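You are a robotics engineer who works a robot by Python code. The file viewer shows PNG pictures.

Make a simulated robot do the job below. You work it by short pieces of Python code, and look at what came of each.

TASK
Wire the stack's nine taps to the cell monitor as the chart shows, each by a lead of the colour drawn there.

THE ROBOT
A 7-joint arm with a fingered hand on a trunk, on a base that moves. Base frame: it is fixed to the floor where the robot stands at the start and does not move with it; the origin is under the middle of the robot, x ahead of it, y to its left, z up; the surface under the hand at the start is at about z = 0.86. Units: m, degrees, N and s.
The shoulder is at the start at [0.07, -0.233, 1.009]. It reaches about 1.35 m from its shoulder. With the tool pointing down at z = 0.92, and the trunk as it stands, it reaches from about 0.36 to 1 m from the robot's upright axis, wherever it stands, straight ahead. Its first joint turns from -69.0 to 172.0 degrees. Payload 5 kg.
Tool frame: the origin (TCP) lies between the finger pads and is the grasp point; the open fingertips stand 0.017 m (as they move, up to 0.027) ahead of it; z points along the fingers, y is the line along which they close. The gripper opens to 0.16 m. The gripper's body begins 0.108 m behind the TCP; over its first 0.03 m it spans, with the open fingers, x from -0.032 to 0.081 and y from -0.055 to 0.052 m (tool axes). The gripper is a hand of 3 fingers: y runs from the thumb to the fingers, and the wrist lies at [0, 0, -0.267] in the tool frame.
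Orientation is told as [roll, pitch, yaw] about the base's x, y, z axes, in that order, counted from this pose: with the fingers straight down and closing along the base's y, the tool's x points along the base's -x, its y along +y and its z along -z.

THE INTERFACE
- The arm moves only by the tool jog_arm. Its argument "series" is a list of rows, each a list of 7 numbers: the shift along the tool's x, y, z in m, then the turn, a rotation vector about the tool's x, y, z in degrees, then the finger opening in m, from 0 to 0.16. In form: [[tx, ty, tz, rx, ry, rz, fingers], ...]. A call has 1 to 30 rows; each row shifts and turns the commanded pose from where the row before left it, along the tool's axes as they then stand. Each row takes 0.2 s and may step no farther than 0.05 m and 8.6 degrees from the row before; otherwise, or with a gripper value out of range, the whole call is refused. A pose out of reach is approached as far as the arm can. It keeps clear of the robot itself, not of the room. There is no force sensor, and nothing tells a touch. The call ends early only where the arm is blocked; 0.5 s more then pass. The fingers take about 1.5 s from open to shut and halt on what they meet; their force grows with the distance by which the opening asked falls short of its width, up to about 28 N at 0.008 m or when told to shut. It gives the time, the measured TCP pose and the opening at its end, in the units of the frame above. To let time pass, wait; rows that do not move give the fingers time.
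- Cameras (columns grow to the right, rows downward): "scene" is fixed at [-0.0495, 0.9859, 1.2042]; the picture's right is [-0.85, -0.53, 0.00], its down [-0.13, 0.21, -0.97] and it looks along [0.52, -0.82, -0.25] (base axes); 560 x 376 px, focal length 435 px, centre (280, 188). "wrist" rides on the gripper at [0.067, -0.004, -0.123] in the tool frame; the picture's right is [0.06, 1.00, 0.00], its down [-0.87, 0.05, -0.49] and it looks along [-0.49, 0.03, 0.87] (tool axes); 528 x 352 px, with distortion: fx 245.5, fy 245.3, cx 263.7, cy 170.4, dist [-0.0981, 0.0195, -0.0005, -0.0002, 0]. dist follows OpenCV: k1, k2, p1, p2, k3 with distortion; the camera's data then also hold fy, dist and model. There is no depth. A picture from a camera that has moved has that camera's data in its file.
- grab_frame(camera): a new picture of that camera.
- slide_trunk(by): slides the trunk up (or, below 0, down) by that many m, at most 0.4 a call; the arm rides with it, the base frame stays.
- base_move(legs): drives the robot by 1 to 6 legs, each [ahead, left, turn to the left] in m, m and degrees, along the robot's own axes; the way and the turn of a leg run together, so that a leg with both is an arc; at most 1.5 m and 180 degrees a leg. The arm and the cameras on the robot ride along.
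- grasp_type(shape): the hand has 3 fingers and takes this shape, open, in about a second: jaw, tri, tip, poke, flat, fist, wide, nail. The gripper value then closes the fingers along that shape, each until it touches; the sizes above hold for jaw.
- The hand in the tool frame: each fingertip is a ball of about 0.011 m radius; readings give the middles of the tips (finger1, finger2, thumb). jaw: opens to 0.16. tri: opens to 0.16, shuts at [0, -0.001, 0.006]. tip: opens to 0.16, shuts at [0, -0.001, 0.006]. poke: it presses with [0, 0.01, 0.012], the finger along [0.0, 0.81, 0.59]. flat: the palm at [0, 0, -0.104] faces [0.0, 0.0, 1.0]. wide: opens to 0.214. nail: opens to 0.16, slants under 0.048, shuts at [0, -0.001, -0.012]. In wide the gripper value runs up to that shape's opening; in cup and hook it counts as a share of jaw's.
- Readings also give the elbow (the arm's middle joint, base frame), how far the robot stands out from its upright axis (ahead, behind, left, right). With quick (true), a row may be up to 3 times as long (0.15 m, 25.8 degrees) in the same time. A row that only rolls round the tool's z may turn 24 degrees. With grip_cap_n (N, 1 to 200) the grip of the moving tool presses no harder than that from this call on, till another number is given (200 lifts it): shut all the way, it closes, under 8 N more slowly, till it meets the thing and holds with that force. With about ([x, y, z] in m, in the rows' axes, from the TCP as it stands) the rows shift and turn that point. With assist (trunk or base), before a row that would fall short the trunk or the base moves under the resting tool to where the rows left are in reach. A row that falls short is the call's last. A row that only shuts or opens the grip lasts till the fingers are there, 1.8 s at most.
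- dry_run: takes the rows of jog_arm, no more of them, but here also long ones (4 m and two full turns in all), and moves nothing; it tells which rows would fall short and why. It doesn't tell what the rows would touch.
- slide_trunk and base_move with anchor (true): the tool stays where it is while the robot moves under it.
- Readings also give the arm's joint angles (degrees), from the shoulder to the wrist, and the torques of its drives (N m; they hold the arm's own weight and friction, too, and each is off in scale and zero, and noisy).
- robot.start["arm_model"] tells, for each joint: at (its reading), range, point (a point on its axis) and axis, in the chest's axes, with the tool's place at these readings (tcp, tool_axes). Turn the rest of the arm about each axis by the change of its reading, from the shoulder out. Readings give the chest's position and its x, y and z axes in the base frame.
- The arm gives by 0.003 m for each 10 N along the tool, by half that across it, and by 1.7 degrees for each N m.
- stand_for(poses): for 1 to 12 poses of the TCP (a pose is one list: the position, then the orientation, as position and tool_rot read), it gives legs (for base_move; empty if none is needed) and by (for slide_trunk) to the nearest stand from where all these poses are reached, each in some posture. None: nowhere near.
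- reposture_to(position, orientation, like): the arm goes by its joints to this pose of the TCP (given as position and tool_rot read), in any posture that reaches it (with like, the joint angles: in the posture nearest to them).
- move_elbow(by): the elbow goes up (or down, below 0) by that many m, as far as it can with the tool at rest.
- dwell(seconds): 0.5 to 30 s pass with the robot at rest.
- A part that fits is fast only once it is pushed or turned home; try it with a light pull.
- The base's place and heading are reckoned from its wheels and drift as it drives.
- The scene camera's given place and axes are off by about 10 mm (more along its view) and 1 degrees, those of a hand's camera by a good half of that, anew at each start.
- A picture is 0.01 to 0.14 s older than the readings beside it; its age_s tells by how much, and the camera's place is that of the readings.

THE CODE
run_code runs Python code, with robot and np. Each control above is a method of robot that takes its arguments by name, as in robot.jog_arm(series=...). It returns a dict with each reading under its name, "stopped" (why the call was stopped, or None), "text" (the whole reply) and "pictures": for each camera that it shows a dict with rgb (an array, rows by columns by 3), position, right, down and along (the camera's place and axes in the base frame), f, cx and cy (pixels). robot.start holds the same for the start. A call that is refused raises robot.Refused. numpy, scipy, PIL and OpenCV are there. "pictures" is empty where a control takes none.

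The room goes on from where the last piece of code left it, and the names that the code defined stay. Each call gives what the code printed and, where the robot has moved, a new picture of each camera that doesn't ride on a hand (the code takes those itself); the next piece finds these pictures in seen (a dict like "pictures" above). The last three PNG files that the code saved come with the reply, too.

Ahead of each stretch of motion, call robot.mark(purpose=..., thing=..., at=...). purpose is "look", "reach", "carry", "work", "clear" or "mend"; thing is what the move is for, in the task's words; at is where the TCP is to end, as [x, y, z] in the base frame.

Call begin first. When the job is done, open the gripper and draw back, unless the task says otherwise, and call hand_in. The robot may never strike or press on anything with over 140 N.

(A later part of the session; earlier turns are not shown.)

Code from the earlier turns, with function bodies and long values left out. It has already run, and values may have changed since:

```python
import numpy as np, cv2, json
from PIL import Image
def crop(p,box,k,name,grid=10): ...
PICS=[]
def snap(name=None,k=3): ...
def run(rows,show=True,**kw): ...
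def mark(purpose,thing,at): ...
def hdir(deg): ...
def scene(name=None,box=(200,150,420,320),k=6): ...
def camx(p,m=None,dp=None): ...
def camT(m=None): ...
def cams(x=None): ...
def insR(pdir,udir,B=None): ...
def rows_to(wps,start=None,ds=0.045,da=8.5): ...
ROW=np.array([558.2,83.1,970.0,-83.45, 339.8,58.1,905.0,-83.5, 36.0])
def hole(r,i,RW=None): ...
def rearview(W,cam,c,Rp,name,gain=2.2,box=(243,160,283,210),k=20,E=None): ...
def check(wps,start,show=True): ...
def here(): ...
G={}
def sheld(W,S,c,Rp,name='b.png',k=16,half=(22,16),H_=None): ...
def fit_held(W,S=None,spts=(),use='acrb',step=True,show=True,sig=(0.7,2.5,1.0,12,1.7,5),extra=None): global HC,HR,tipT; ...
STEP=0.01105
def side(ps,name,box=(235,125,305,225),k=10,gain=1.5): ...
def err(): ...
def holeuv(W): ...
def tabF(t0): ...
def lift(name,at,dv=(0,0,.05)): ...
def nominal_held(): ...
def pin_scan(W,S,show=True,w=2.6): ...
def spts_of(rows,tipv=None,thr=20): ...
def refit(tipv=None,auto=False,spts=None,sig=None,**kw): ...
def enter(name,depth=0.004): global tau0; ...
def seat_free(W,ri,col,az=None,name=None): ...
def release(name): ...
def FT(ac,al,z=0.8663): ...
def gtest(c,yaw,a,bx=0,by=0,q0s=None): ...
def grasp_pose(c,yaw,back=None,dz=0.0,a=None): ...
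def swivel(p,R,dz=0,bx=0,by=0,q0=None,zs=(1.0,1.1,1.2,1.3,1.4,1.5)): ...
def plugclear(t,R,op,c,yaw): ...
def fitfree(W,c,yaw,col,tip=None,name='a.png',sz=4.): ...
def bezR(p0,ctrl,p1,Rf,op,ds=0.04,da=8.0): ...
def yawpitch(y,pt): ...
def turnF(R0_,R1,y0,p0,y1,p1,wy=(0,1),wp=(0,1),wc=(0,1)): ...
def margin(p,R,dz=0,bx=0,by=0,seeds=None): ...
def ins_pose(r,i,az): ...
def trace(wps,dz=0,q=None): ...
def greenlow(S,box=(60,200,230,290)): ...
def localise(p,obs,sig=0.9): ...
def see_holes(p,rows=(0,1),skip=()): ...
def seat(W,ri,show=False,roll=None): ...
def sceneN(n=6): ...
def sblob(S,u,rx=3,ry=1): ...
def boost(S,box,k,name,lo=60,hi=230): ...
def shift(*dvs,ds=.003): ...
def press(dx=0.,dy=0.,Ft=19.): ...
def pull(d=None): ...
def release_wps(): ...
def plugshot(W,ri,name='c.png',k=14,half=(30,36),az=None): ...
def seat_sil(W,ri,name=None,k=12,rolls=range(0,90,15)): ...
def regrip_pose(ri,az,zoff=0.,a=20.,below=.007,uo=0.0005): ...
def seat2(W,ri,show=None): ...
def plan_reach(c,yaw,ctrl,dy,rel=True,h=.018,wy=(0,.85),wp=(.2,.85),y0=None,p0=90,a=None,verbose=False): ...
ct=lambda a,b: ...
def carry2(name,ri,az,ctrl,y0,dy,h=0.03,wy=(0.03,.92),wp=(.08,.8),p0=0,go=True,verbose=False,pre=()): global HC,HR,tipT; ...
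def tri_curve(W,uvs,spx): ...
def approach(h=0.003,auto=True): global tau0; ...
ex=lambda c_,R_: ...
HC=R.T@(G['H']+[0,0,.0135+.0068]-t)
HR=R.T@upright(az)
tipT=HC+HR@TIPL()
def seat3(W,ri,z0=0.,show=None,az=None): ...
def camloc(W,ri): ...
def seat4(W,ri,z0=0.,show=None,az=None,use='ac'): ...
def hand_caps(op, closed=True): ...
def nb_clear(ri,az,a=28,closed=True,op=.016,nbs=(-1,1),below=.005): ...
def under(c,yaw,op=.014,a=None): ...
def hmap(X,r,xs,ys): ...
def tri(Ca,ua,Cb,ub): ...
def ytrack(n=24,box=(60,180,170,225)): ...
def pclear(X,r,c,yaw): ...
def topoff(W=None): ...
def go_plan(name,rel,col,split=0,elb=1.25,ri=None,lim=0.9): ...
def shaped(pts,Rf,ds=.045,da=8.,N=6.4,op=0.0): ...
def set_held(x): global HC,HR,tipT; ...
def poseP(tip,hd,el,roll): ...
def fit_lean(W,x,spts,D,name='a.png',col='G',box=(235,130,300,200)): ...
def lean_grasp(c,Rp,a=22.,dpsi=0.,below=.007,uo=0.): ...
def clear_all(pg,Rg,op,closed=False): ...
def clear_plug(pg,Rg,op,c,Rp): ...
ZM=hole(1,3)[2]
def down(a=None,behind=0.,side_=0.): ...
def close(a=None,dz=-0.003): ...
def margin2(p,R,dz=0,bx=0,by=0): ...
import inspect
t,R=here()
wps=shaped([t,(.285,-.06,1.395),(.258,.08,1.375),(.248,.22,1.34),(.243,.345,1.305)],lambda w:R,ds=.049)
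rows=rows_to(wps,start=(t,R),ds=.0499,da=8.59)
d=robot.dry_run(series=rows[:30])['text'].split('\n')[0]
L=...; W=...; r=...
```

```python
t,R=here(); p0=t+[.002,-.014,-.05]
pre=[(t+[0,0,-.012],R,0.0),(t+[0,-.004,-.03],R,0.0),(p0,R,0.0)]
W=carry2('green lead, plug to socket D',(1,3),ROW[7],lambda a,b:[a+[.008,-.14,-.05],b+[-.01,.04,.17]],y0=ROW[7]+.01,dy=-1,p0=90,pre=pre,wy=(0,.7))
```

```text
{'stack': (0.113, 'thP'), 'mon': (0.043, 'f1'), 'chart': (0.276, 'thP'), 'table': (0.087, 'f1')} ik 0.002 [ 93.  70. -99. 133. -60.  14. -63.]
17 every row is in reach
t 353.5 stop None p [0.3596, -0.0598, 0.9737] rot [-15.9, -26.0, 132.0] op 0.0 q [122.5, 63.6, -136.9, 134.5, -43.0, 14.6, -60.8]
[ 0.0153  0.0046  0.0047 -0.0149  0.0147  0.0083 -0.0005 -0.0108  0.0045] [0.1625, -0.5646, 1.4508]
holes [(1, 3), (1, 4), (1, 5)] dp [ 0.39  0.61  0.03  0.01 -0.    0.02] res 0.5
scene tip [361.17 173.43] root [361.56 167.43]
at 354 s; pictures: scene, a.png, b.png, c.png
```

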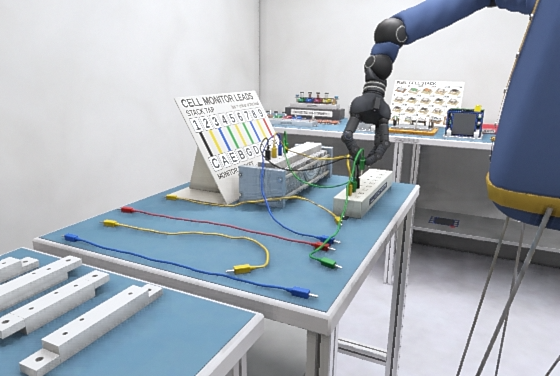

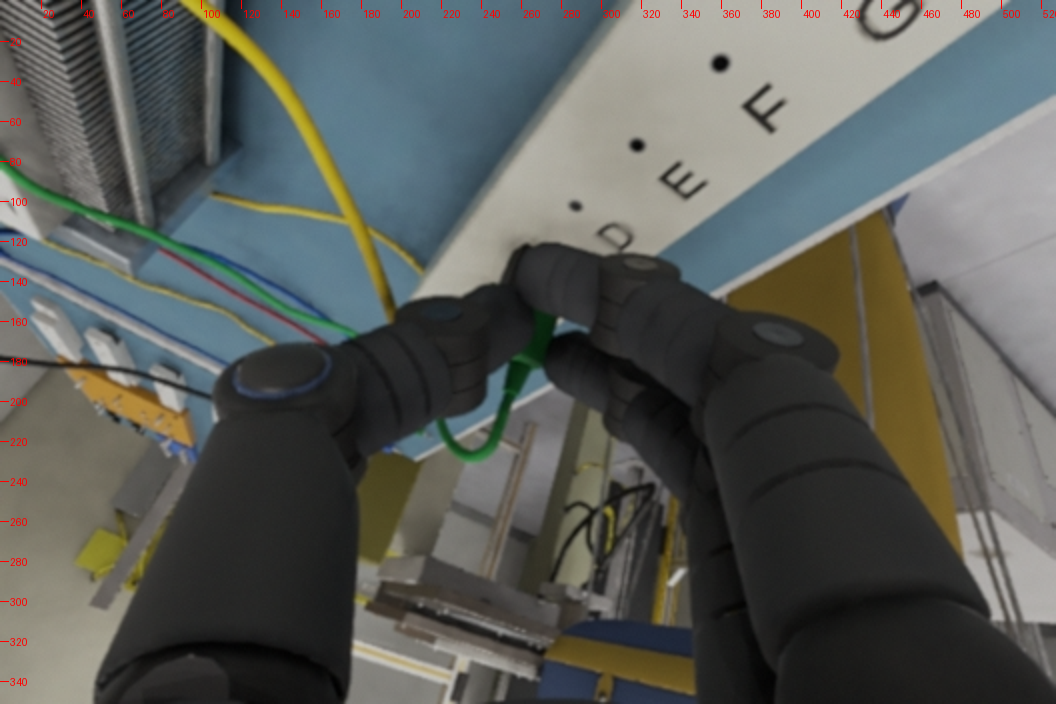

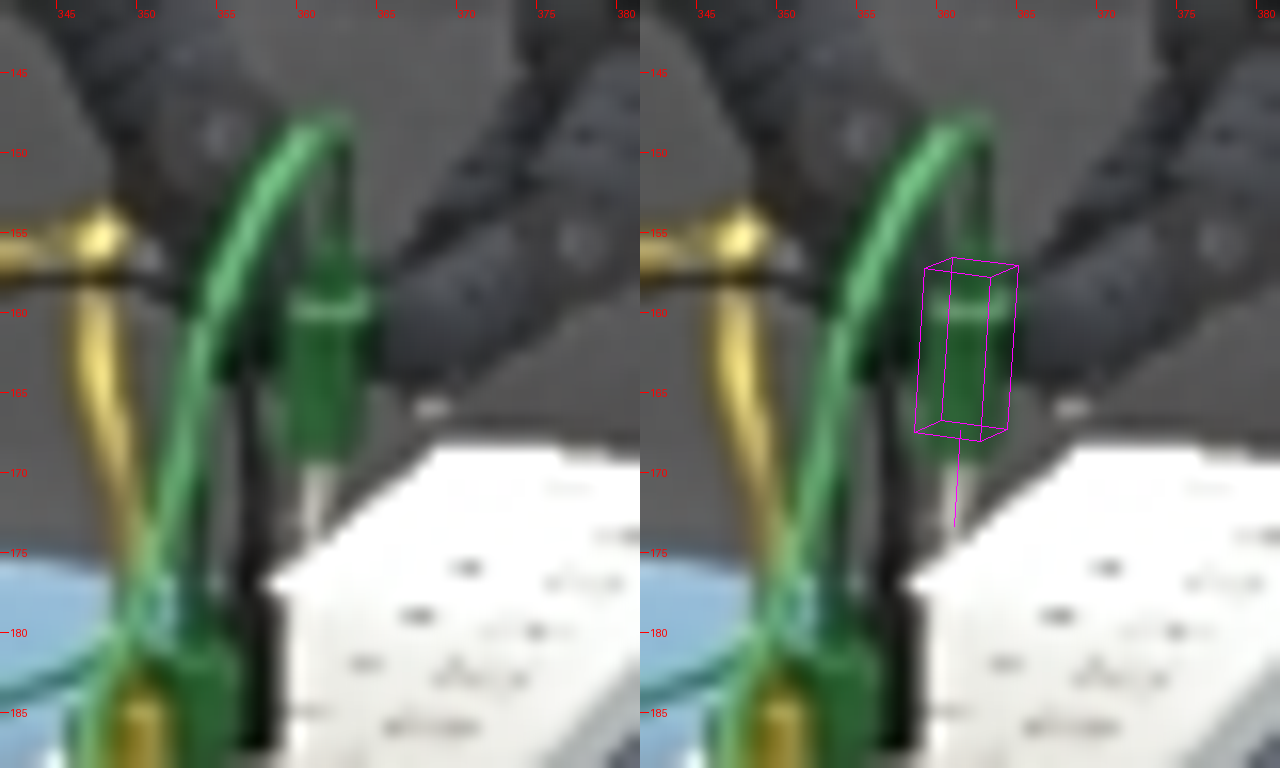

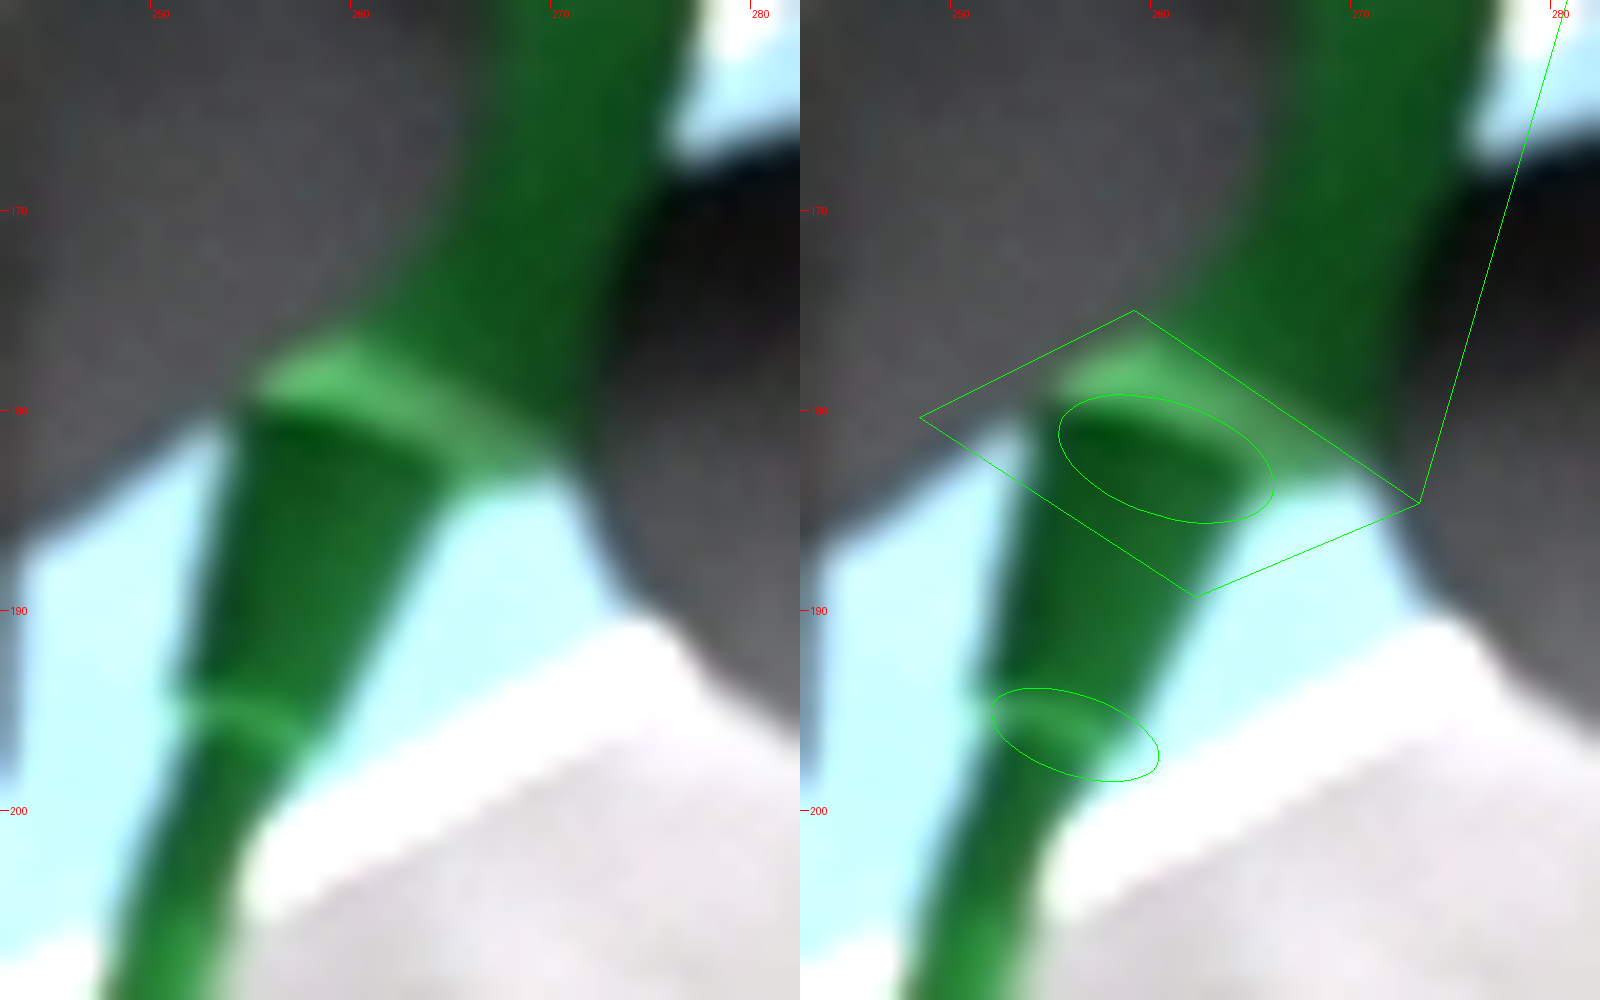

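```python
S=G['Ss']; f=S['f32']
np.set_printoptions(linewidth=220)
print(np.arange(357,368)); 
for v in range(157,177): print(v,f[v,357:368,0].round().astype(int),(f[v,357:368,1]-f[v,357:368,0]).round().astype(int))
G['x']=np.array([1.,0,-2,0,1,2.])
for st_ in (False,True):
    fit_held(G['Ws'],spts=[(.0135,(361.5-.45,169.0),np.array([.25,.3])),(.026,(361.0-.45,173.7),np.array([.15,3]))],sig=(1.5,3,3,8,6,6),step=st_,show=True)
sheld(G['Ws'],S,HC,HR,half=(14,18),k=22)
```

```text
[357 358 359 360 361 362 363 364 365 366 367]
157 [64 36 49 44 49 44 43 57 59 60 50] [57 31 14 15 30 44 43 28 11  3  2]
158 [42 31 43 43 39 32 38 48 40 54 70] [48 23 14 21 36 48 48 35 19  7  3]
159 [38 30 40 69 61 45 51 81 61 66 69] [38 19 19 30 41 49 52 43 26 11  4]
160 [ 28  21  35  83 101  92  96  88  49  54  61] [27 17 24 37 45 49 52 45 27 12  4]
161 [27 19 28 47 48 43 51 33 24 46 54] [19 15 27 42 48 50 48 38 22  8  3]
162 [22 11 23 42 35 29 39 20 23 46 50] [13 15 29 44 50 50 45 32 15  5  2]
163 [23 13 26 44 38 34 44 27 24 43 47] [10 13 29 44 52 51 44 29 12  4  2]
164 [37 39 43 45 40 36 45 34 36 42 40] [ 6 12 29 44 52 52 43 27 11  3  1]
165 [35 68 55 47 42 36 45 51 83 74 53] [ 4 12 29 45 53 52 42 25  9  1 -1]
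166 [35 78 75 49 46 42 41 54 84 87 78] [ 3 12 29 46 53 51 40 23  8  1 -1]
167 [34 69 73 47 46 45 42 58 84 91 88] [ 3 13 31 45 52 49 38 21  7  0 -1]
168 [34 57 66 46 49 49 46 63 86 89 84] [ 4 13 28 41 46 43 32 17  5  0 -1]
169 [31 45 65 60 72 69 58 78 86 82 79] [ 3  9 20 28 31 29 21 11  3  0  0]
170 [ 34  43  71  81 141 130  92  84  80  94 150] [ 0  3  8 11 13 12  9  4  0 -1  0]
171 [ 42  45  71  90 170 140  85  77 116 194 255] [ 0  0  1  1  1  1  1  0 -1  0  0]
172 [ 45  48  74 102 186 132  79 133 224 255 255] [ 0 -1 -2 -2 -2 -2 -1 -1 -1  0  0]
173 [ 38  50  89 123 185 115 142 244 255 255 255] [-1 -1 -2 -2 -2 -1 -1  0  0  0  0]
174 [ 40  44  83  99 168 162 253 255 255 255 255] [-1 -1 -1 -2 -1  0  0  0  0  0  0]
175 [ 30  36  77 122 216 255 255 255 255 254 254] [-1 -1 -1 -1  0  0  0  0  0  0  0]
176 [ 20  53 144 223 255 255 254 255 254 253 254] [ 0 -1 -1  0  0  0  1  0  1  1  1]
x [ 2.  -0.4 -3.7  4.4  0.2  3.7] n [11 14  2  8] k None rms 0.64 tip psu [ 39.8  -4.2 -13.9] +- [1.2 1.2 3.5]
x [ 1.9 -0.8 -5.4  2.9 10.2  0.9] n [11 14  1  8] k 0.010217884887882306 rms 0.76 tip psu [ 39.3  -6.4 -22.1] +- [1.2 1.4 4.7]
scene tip [360.52 175.01] root [361.05 168.84]
at 354 s; pictures: c.png, b.png
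```

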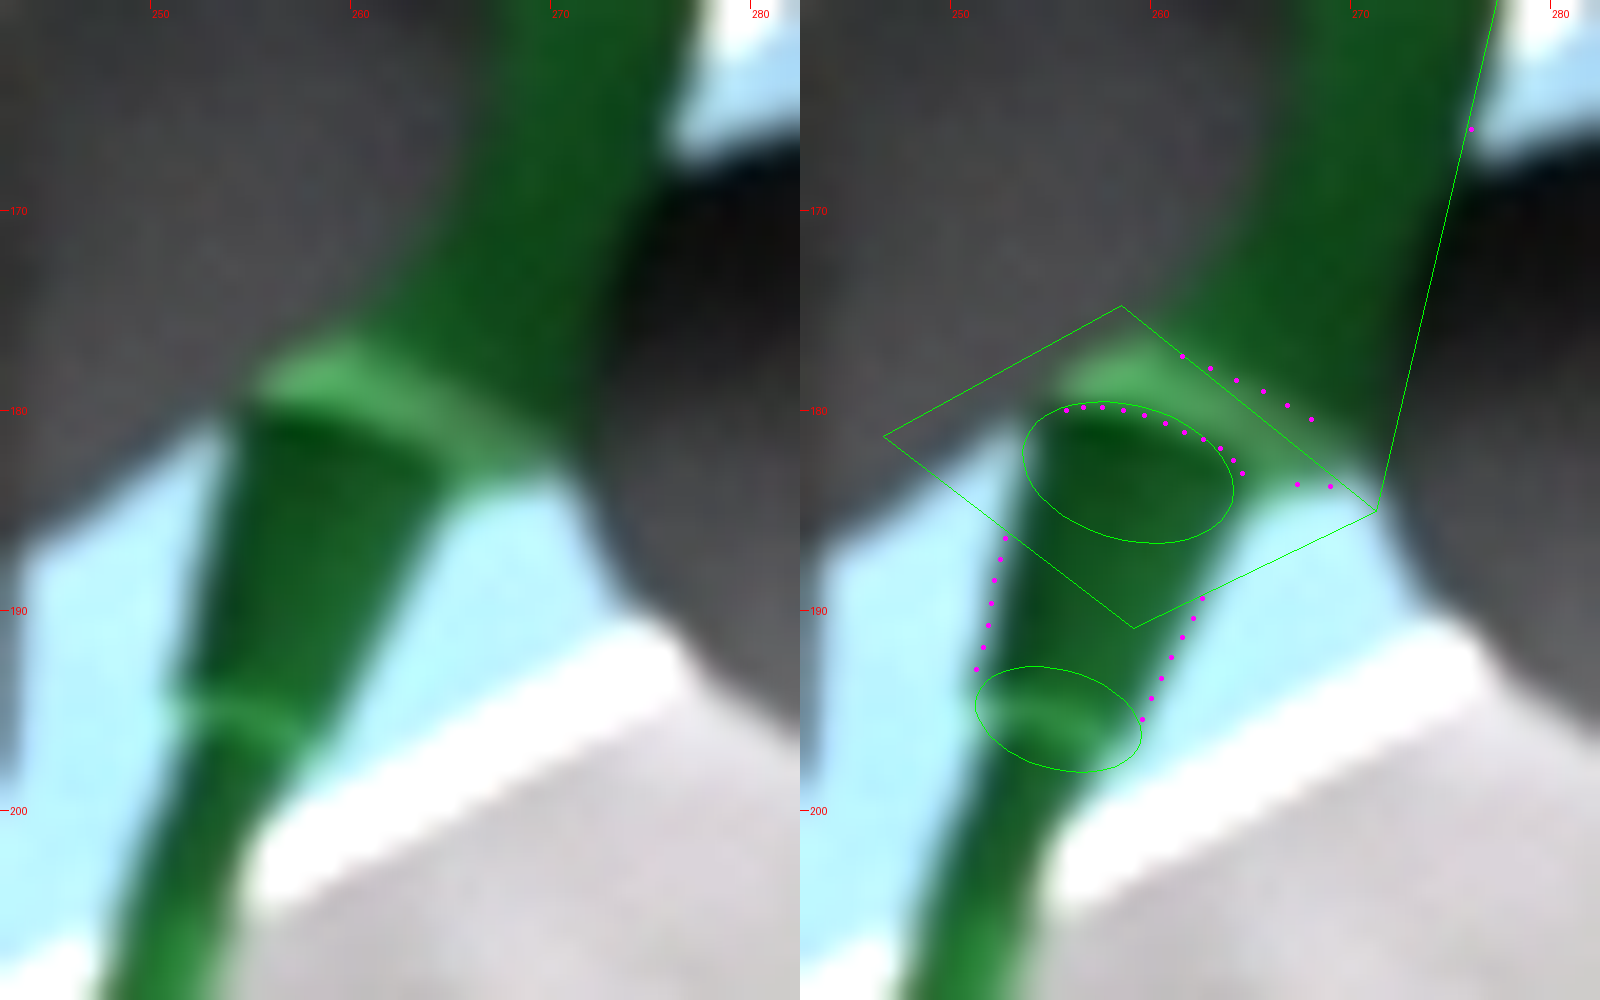

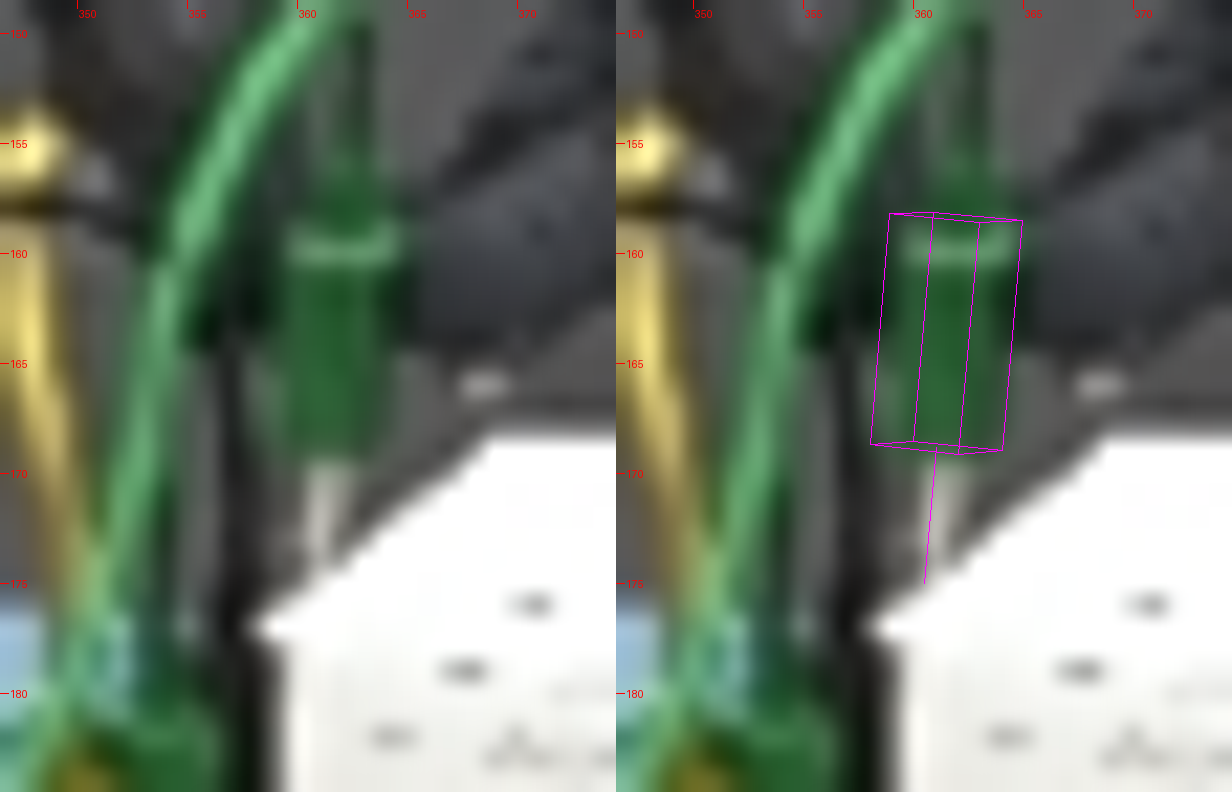

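```python
Ps=PICS[-4:]; print([p['id'] for p in Ps],STEP)
box=(243,165,280,210); k=11
rowsI=[]
for mode in (0,1):
    ims=[]
    for p in Ps:
        a=p['rgb'].astype(float)
        if mode: g=(a[...,1]-.5*(a[...,0]+a[...,2])); a=np.dstack([np.clip(g*4,0,255)]*3)
        else: a=np.clip(a*1.2,0,255)
        ims.append(np.array(crop(a.astype(np.uint8),box,k,None,grid=5)))
    rowsI.append(np.hstack(ims))
Image.fromarray(np.vstack(rowsI)).save('a.png')
```

```text
[167, 168, 169, 170] 0.01105
at 354 s; pictures: a.png
```

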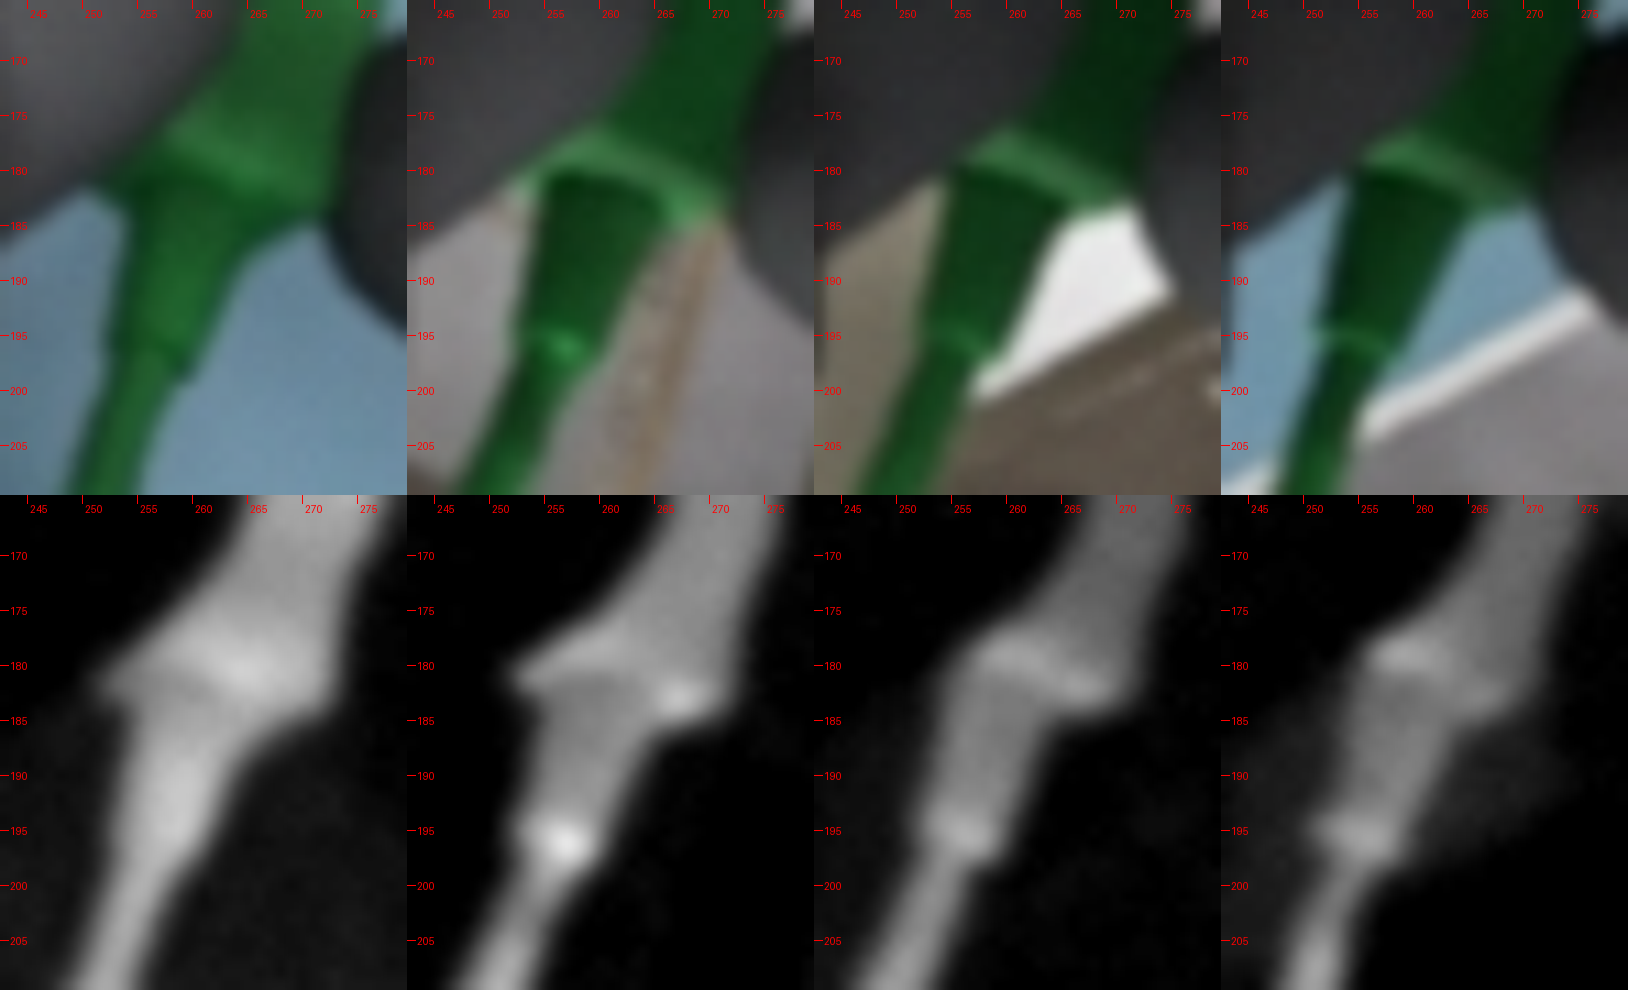

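```python
t,R=here(); H_=G['H']; cw=camx(G['Ws'])[0]; X=t+R@HC
print('wrist ray heading',np.degrees(np.arctan2(*(X-cw)[1::-1])),'scene',np.degrees(np.arctan2(*(X-cams()[0])[1::-1])))
set_held(np.array([2,0,-3.5,4,-12,3.]))
for az in (-83,-100,-110,-118,-125):
    Ri=insR(HR[:,0],hdir(az)); p=H_+[0,0,-.016]-Ri@tipT; S_=hand_caps(0); Xs=p+S_[:,:3]@Ri.T
    dC=np.hypot(*(Xs[:,:2]-hole(1,2)[:2]).T); zz=np.maximum(Xs[:,2]-(ZM+.027),0); c1=(np.hypot(np.maximum(dC-.007,0),zz)-S_[:,3]).min()
    print(az,'C clear',round(c1*1e3,1),'top',round(((Xs[:,2]-S_[:,3]).min()-ZM)*1e3,1),margin2(p,Ri),robot.dry_run(series=rows_to([(p+[0,0,.04],Ri,0.),(p,Ri,0.)],start=(t,R)))['text'].split('\n')[0])
```

```text
wrist ray heading 117.19214784708359 scene -68.55247763282163
-83 C clear 27.0 top -1.4 (17, [66, 74, -80, 127, -54, 20, -75]) every row is in reach
-100 C clear 24.3 top -1.4 (11, [57, 80, -75, 133, -45, 9, -62]) every row is in reach
-110 C clear 21.9 top -1.4 (7, [54, 82, -75, 137, -39, 1, -55]) every row is in reach
-118 C clear 19.8 top -1.4 (4, [52, 83, -75, 140, -35, -7, -50]) every row is in reach
-125 C clear 17.9 top -1.4 (1, [50, 84, -75, 143, -32, -14, -45]) every row is in reach
at 354 s; pictures: scene
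```

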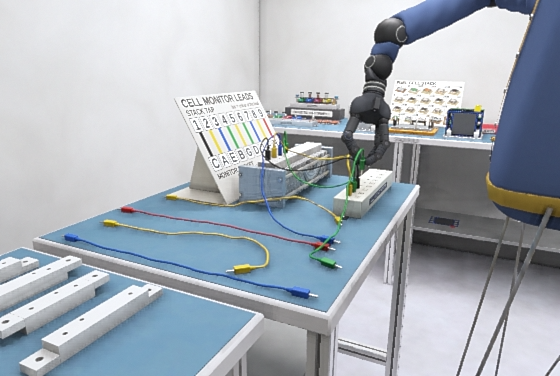

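```python
for az in (-65,-55,-45,-35,-25):
    Ri=insR(HR[:,0],hdir(az)); p=H_+[0,0,-.016]-Ri@tipT; S_=hand_caps(0); Xs=p+S_[:,:3]@Ri.T
    d=Xs-hole(1,2); r_=np.hypot(d[:,0],d[:,1]); c1=min((np.hypot(np.maximum(r_-rad,0),np.maximum(d[:,2]-top,0))-S_[:,3]).min() for rad,top in((.007,.027),(.0035,.037),(.0016,.07)))
    print(az,'C clear',round(c1*1e3,1),margin2(p,Ri),robot.dry_run(series=rows_to([(p+[0,0,.04],Ri,0.),(p,Ri,0.)],start=(t,R)))['text'].split('\n')[0], check([(p,Ri,0.)],(t,R),False)[0])
crop(sceneN(2),(300,130,400,280),8,'a.png',grid=10)
```

```text
-65 C clear 22.3 (22, [78, 67, -92, 120, -62, 29, -90]) every row is in reach {'stack': (0.045, 'cam'), 'mon': (-0.007, 'f1'), 'chart': (0.21, 'cam'), 'table': (0.037, 'f1')}
-55 C clear 19.5 (19, [85, 62, -100, 117, -65, 33, -99]) every row is in reach {'stack': (0.027, 'cam'), 'mon': (-0.007, 'f1'), 'chart': (0.192, 'cam'), 'table': (0.037, 'f1')}
-45 C clear 16.4 (17, [91, 56, -107, 114, -67, 37, -107]) every row is in reach {'stack': (0.013, 'cam'), 'mon': (-0.007, 'f1'), 'chart': (0.177, 'cam'), 'table': (0.037, 'f1')}
-35 C clear 13.2 (15, [96, 50, -114, 112, -69, 40, -116]) every row is in reach {'stack': (0.004, 'cam'), 'mon': (-0.007, 'f1'), 'chart': (0.166, 'cam'), 'table': (0.037, 'f1')}
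-25 C clear 10.0 (14, [100, 44, -120, 110, -70, 43, -124]) every row is in reach {'stack': (-0.001, 'cam'), 'mon': (-0.007, 'f1'), 'chart': (0.159, 'cam'), 'table': (0.037, 'f1')}
at 354 s; pictures: scene, a.png
```

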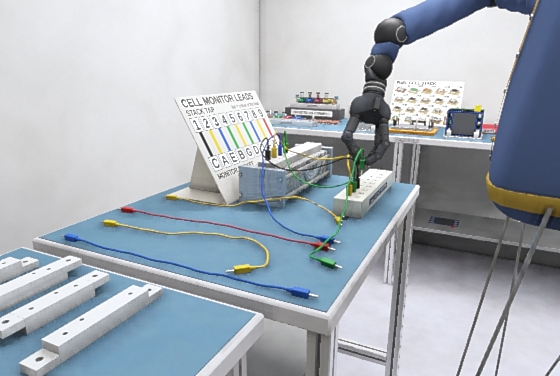

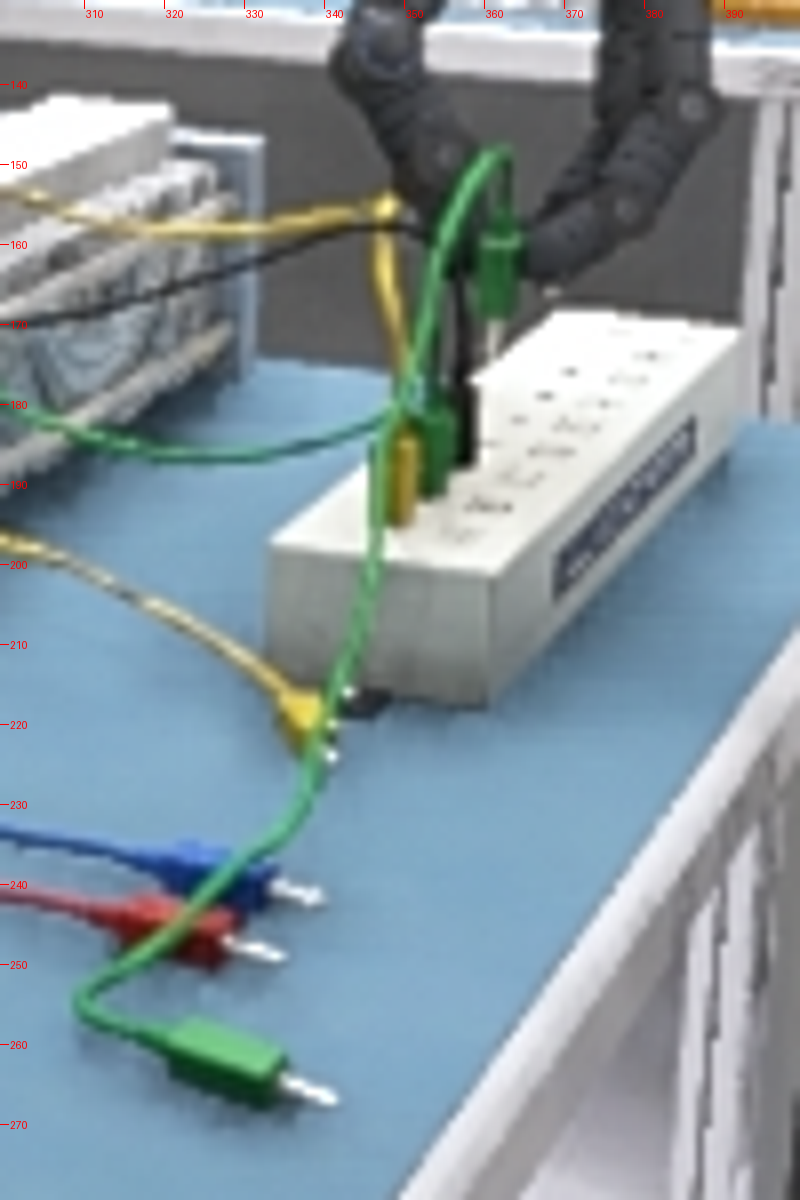

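```python
G['az']=-55; t,R=here(); Ri=insR(HR[:,0],hdir(G['az'])); pS=H_+[0,0,.029]-Ri@tipT
mark('carry','green lead, plug to socket D',pS-[0,0,.029]); r=run(rows_to([(pS,Ri,0.0)],start=(t,R),da=8.),grip_cap_n=8); print(np.ravel(r['fingertips']))
W=snap('a.png',2); localise(W,see_holes(W)); S=sceneN(3); G['Ws'],G['Ss']=W,S; sheld(W,S,HC,HR,half=(14,18),k=22); rearview(W,camT(),HC,HR,'c.png',2.0)
```

```text
t 355.4 stop None p [0.3668, -0.0602, 0.9668] rot [-24.4, -38.1, 164.6] op 0.0009 q [106.8, 59.7, -122.5, 119.9, -53.3, 39.4, -92.9]
[ 0.0157  0.0056  0.0047 -0.0152  0.0138  0.0068  0.0009 -0.0114  0.0044]
holes [(1, 3), (1, 4), (1, 5), (1, 6)] dp [-0.22  1.3   0.52  0.03  0.    0.01] res 0.5
scene tip [360.5  175.06] root [360.8  169.08]
at 355 s; pictures: scene, a.png, b.png, c.png
```

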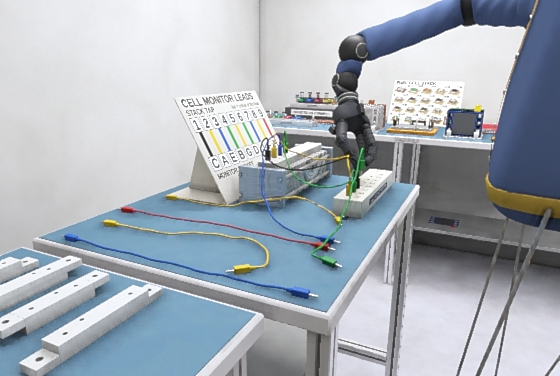

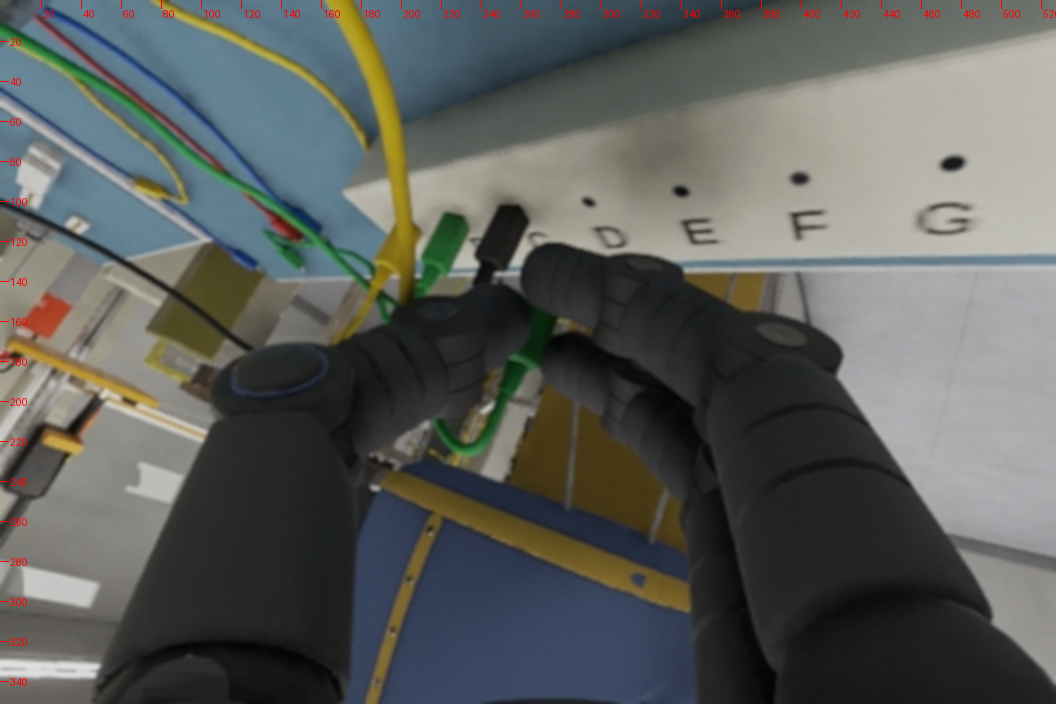

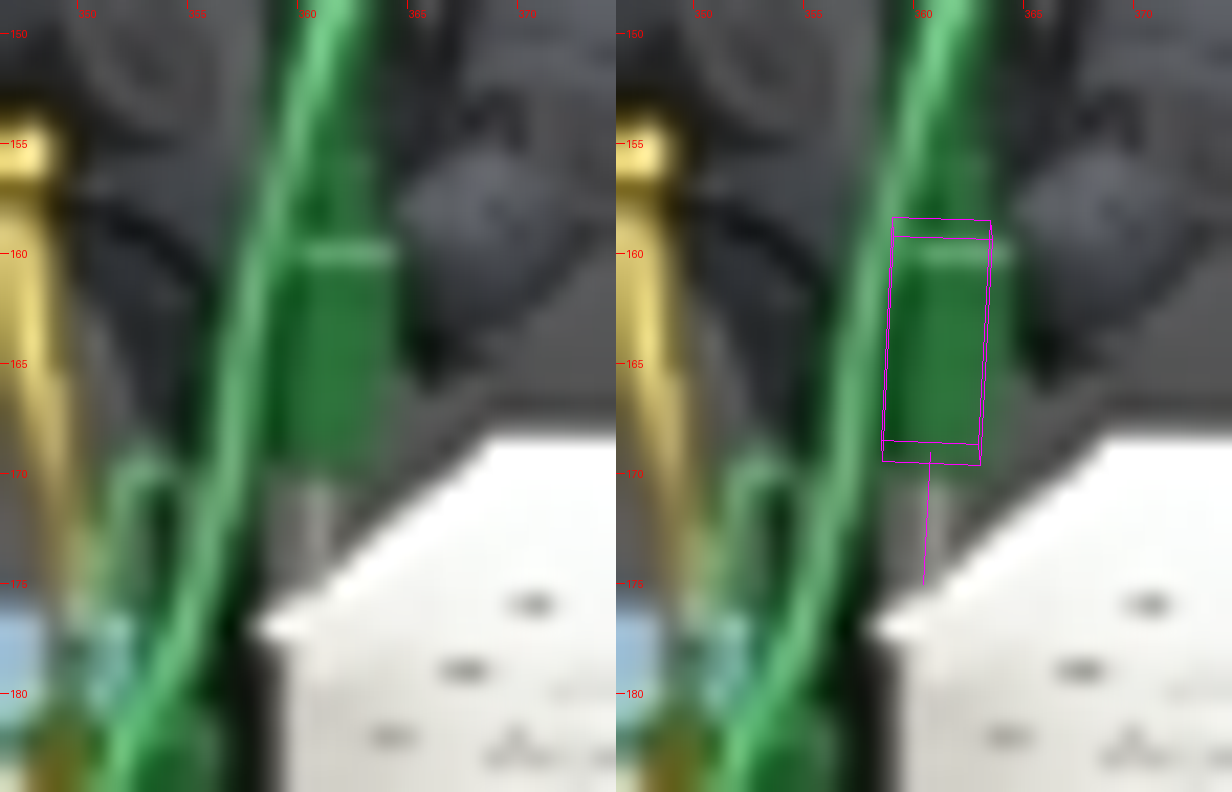

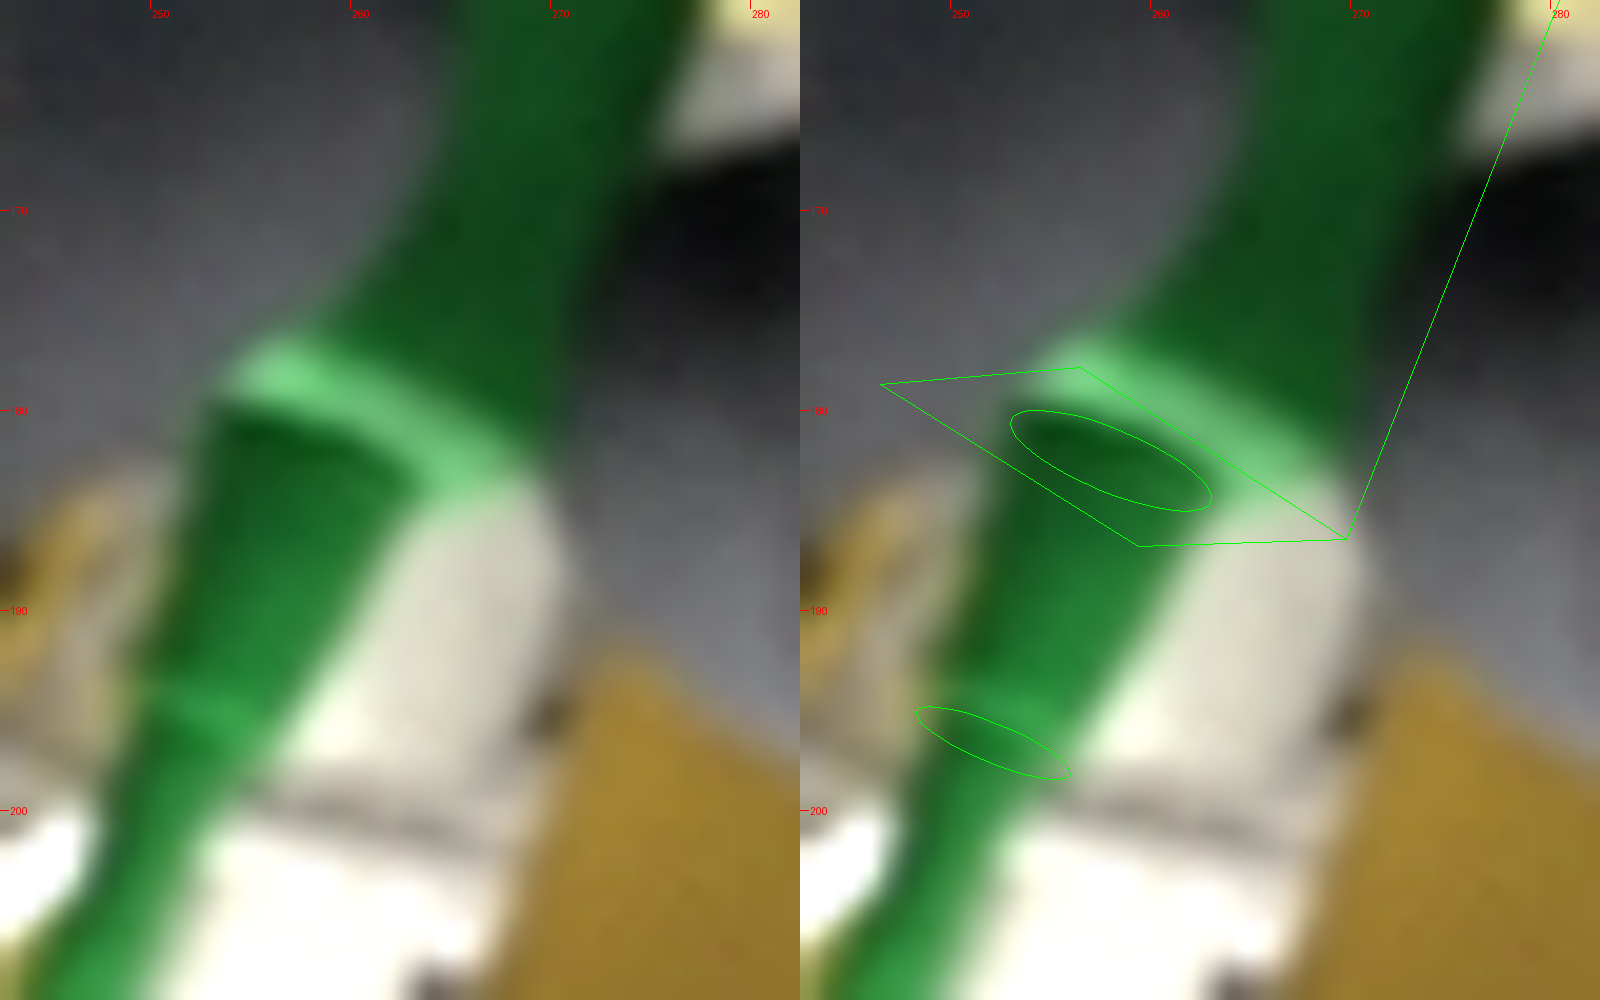

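```python
src=inspect.getsource(fit_held).replace("extra=None):","extra=None,mu=np.zeros(6)):").replace("x/np.array(sig)]","(x-np.array(mu))/np.array(sig)]")
exec(src); FIT_SRC=src
f=S['f32']; print(np.arange(357,367))
for v in range(155,177): print(v,f[v,357:367,0].round().astype(int),(f[v,357:367,1]-f[v,357:367,0]).round().astype(int))
for use in ('acb','cb','acrb'):
    fit_held(W,spts=[(.0135,(361.1-.45,169.7),np.array([.3,.3])),(.022,(360.85-.45,172.8),np.array([.12,3]))],use=use,sig=(1.5,3,2,8,3,6),mu=(2,0,-3,4,-12,3),step=False,show=True); print((err()*1e3).round(2))
```

```text
[357 358 359 360 361 362 363 364 365 366]
155 [ 82  75  69 101  40  39  41  36  40  40] [ 6 22 49 69 72 60 37 17  5  2]
156 [73 76 85 86 42 48 57 37 33 53] [ 9 28 54 71 71 62 43 20  6  2]
157 [62 68 98 66 32 45 48 36 55 85] [14 35 59 70 69 64 46 23  8  3]
158 [ 53  65 100  43  19  43  47  42  78  93] [20 43 64 69 67 64 49 26 10  4]
159 [52 73 90 48 35 49 54 52 58 79] [27 52 70 72 68 65 54 33 15  5]
160 [54 91 75 61 89 90 99 94 51 57] [33 60 75 75 71 68 60 42 22  8]
161 [ 53 104  58  26  44  44  50  52  30  42] [40 64 74 73 71 70 64 47 25  9]
162 [ 55 108  36  16  37  38  37  43  23  34] [46 65 70 69 71 72 66 50 27  9]
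163 [ 61 101  30  22  43  42  43  46  20  28] [53 66 66 67 70 73 67 50 27  9]
164 [78 87 21 27 42 43 45 49 16 12] [59 68 64 65 71 73 65 48 25  9]
165 [85 72 19 30 42 42 44 53 35 18] [64 68 63 65 71 71 62 43 21  7]
166 [97 68 17 34 44 45 50 68 71 44] [67 69 63 64 70 70 58 36 15  5]
167 [101  63  14  35  45  46  53  69  81  83] [68 70 63 64 70 68 53 30 11  3]
168 [106  57  13  36  45  45  56  73  81  85] [66 65 58 60 66 63 48 24  7  0]
169 [110  54  24  43  53  52  63  77  81  78] [63 56 46 47 53 52 39 19  4  0]
170 [110  55  60  65  79  63  64  76  75  87] [61 47 31 27 31 32 24 12  3  0]
171 [100  47  77 100 130  95  77  72 109 186] [61 41 19 11 12 12  9  4  2  0]
172 [ 80  43  81 102 138 101  77 124 210 255] [57 33 11  2  2  1  1  1  1  0]
173 [ 47  33  83 105 142  97 137 231 255 255] [51 25  7  0 -1  0  0  0  0  0]
174 [ 37  26  85 111 137 147 241 255 253 248] [47 20  4  0  0  0  0  0  1  1]
175 [ 23  19  81 123 165 247 255 249 245 245] [42 16  3  0  0  0  0  1  1  1]
176 [  9  40 139 212 234 248 244 244 244 242] [34 11  1 -1  0  0  0  1  1  1]
x [  2.6   0.2  -3.9   2.9 -10.    4.4] n [11 14  0  8] k None rms 0.58 tip psu [39.6 -3.1 -7.4] +- [0.8 0.7 2.6]
[ 0.81  3.06 25.65]
x [  3.1   0.2  -3.    3.5 -12.    3.6] n [ 0 14  0  8] k None rms 0.31 tip psu [39.9 -3.6 -5.4] +- [0.7 0.7 2.3]
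[ 1.51  1.14 24.95]
x [  2.5   0.2  -3.6   3.4 -10.8   4. ] n [11 14  1  8] k None rms 0.6 tip psu [39.4 -3.4 -6.6] +- [0.6 0.5 1.6]
[ 1.1   2.23 25.66]
at 355 s; pictures: c.png
```

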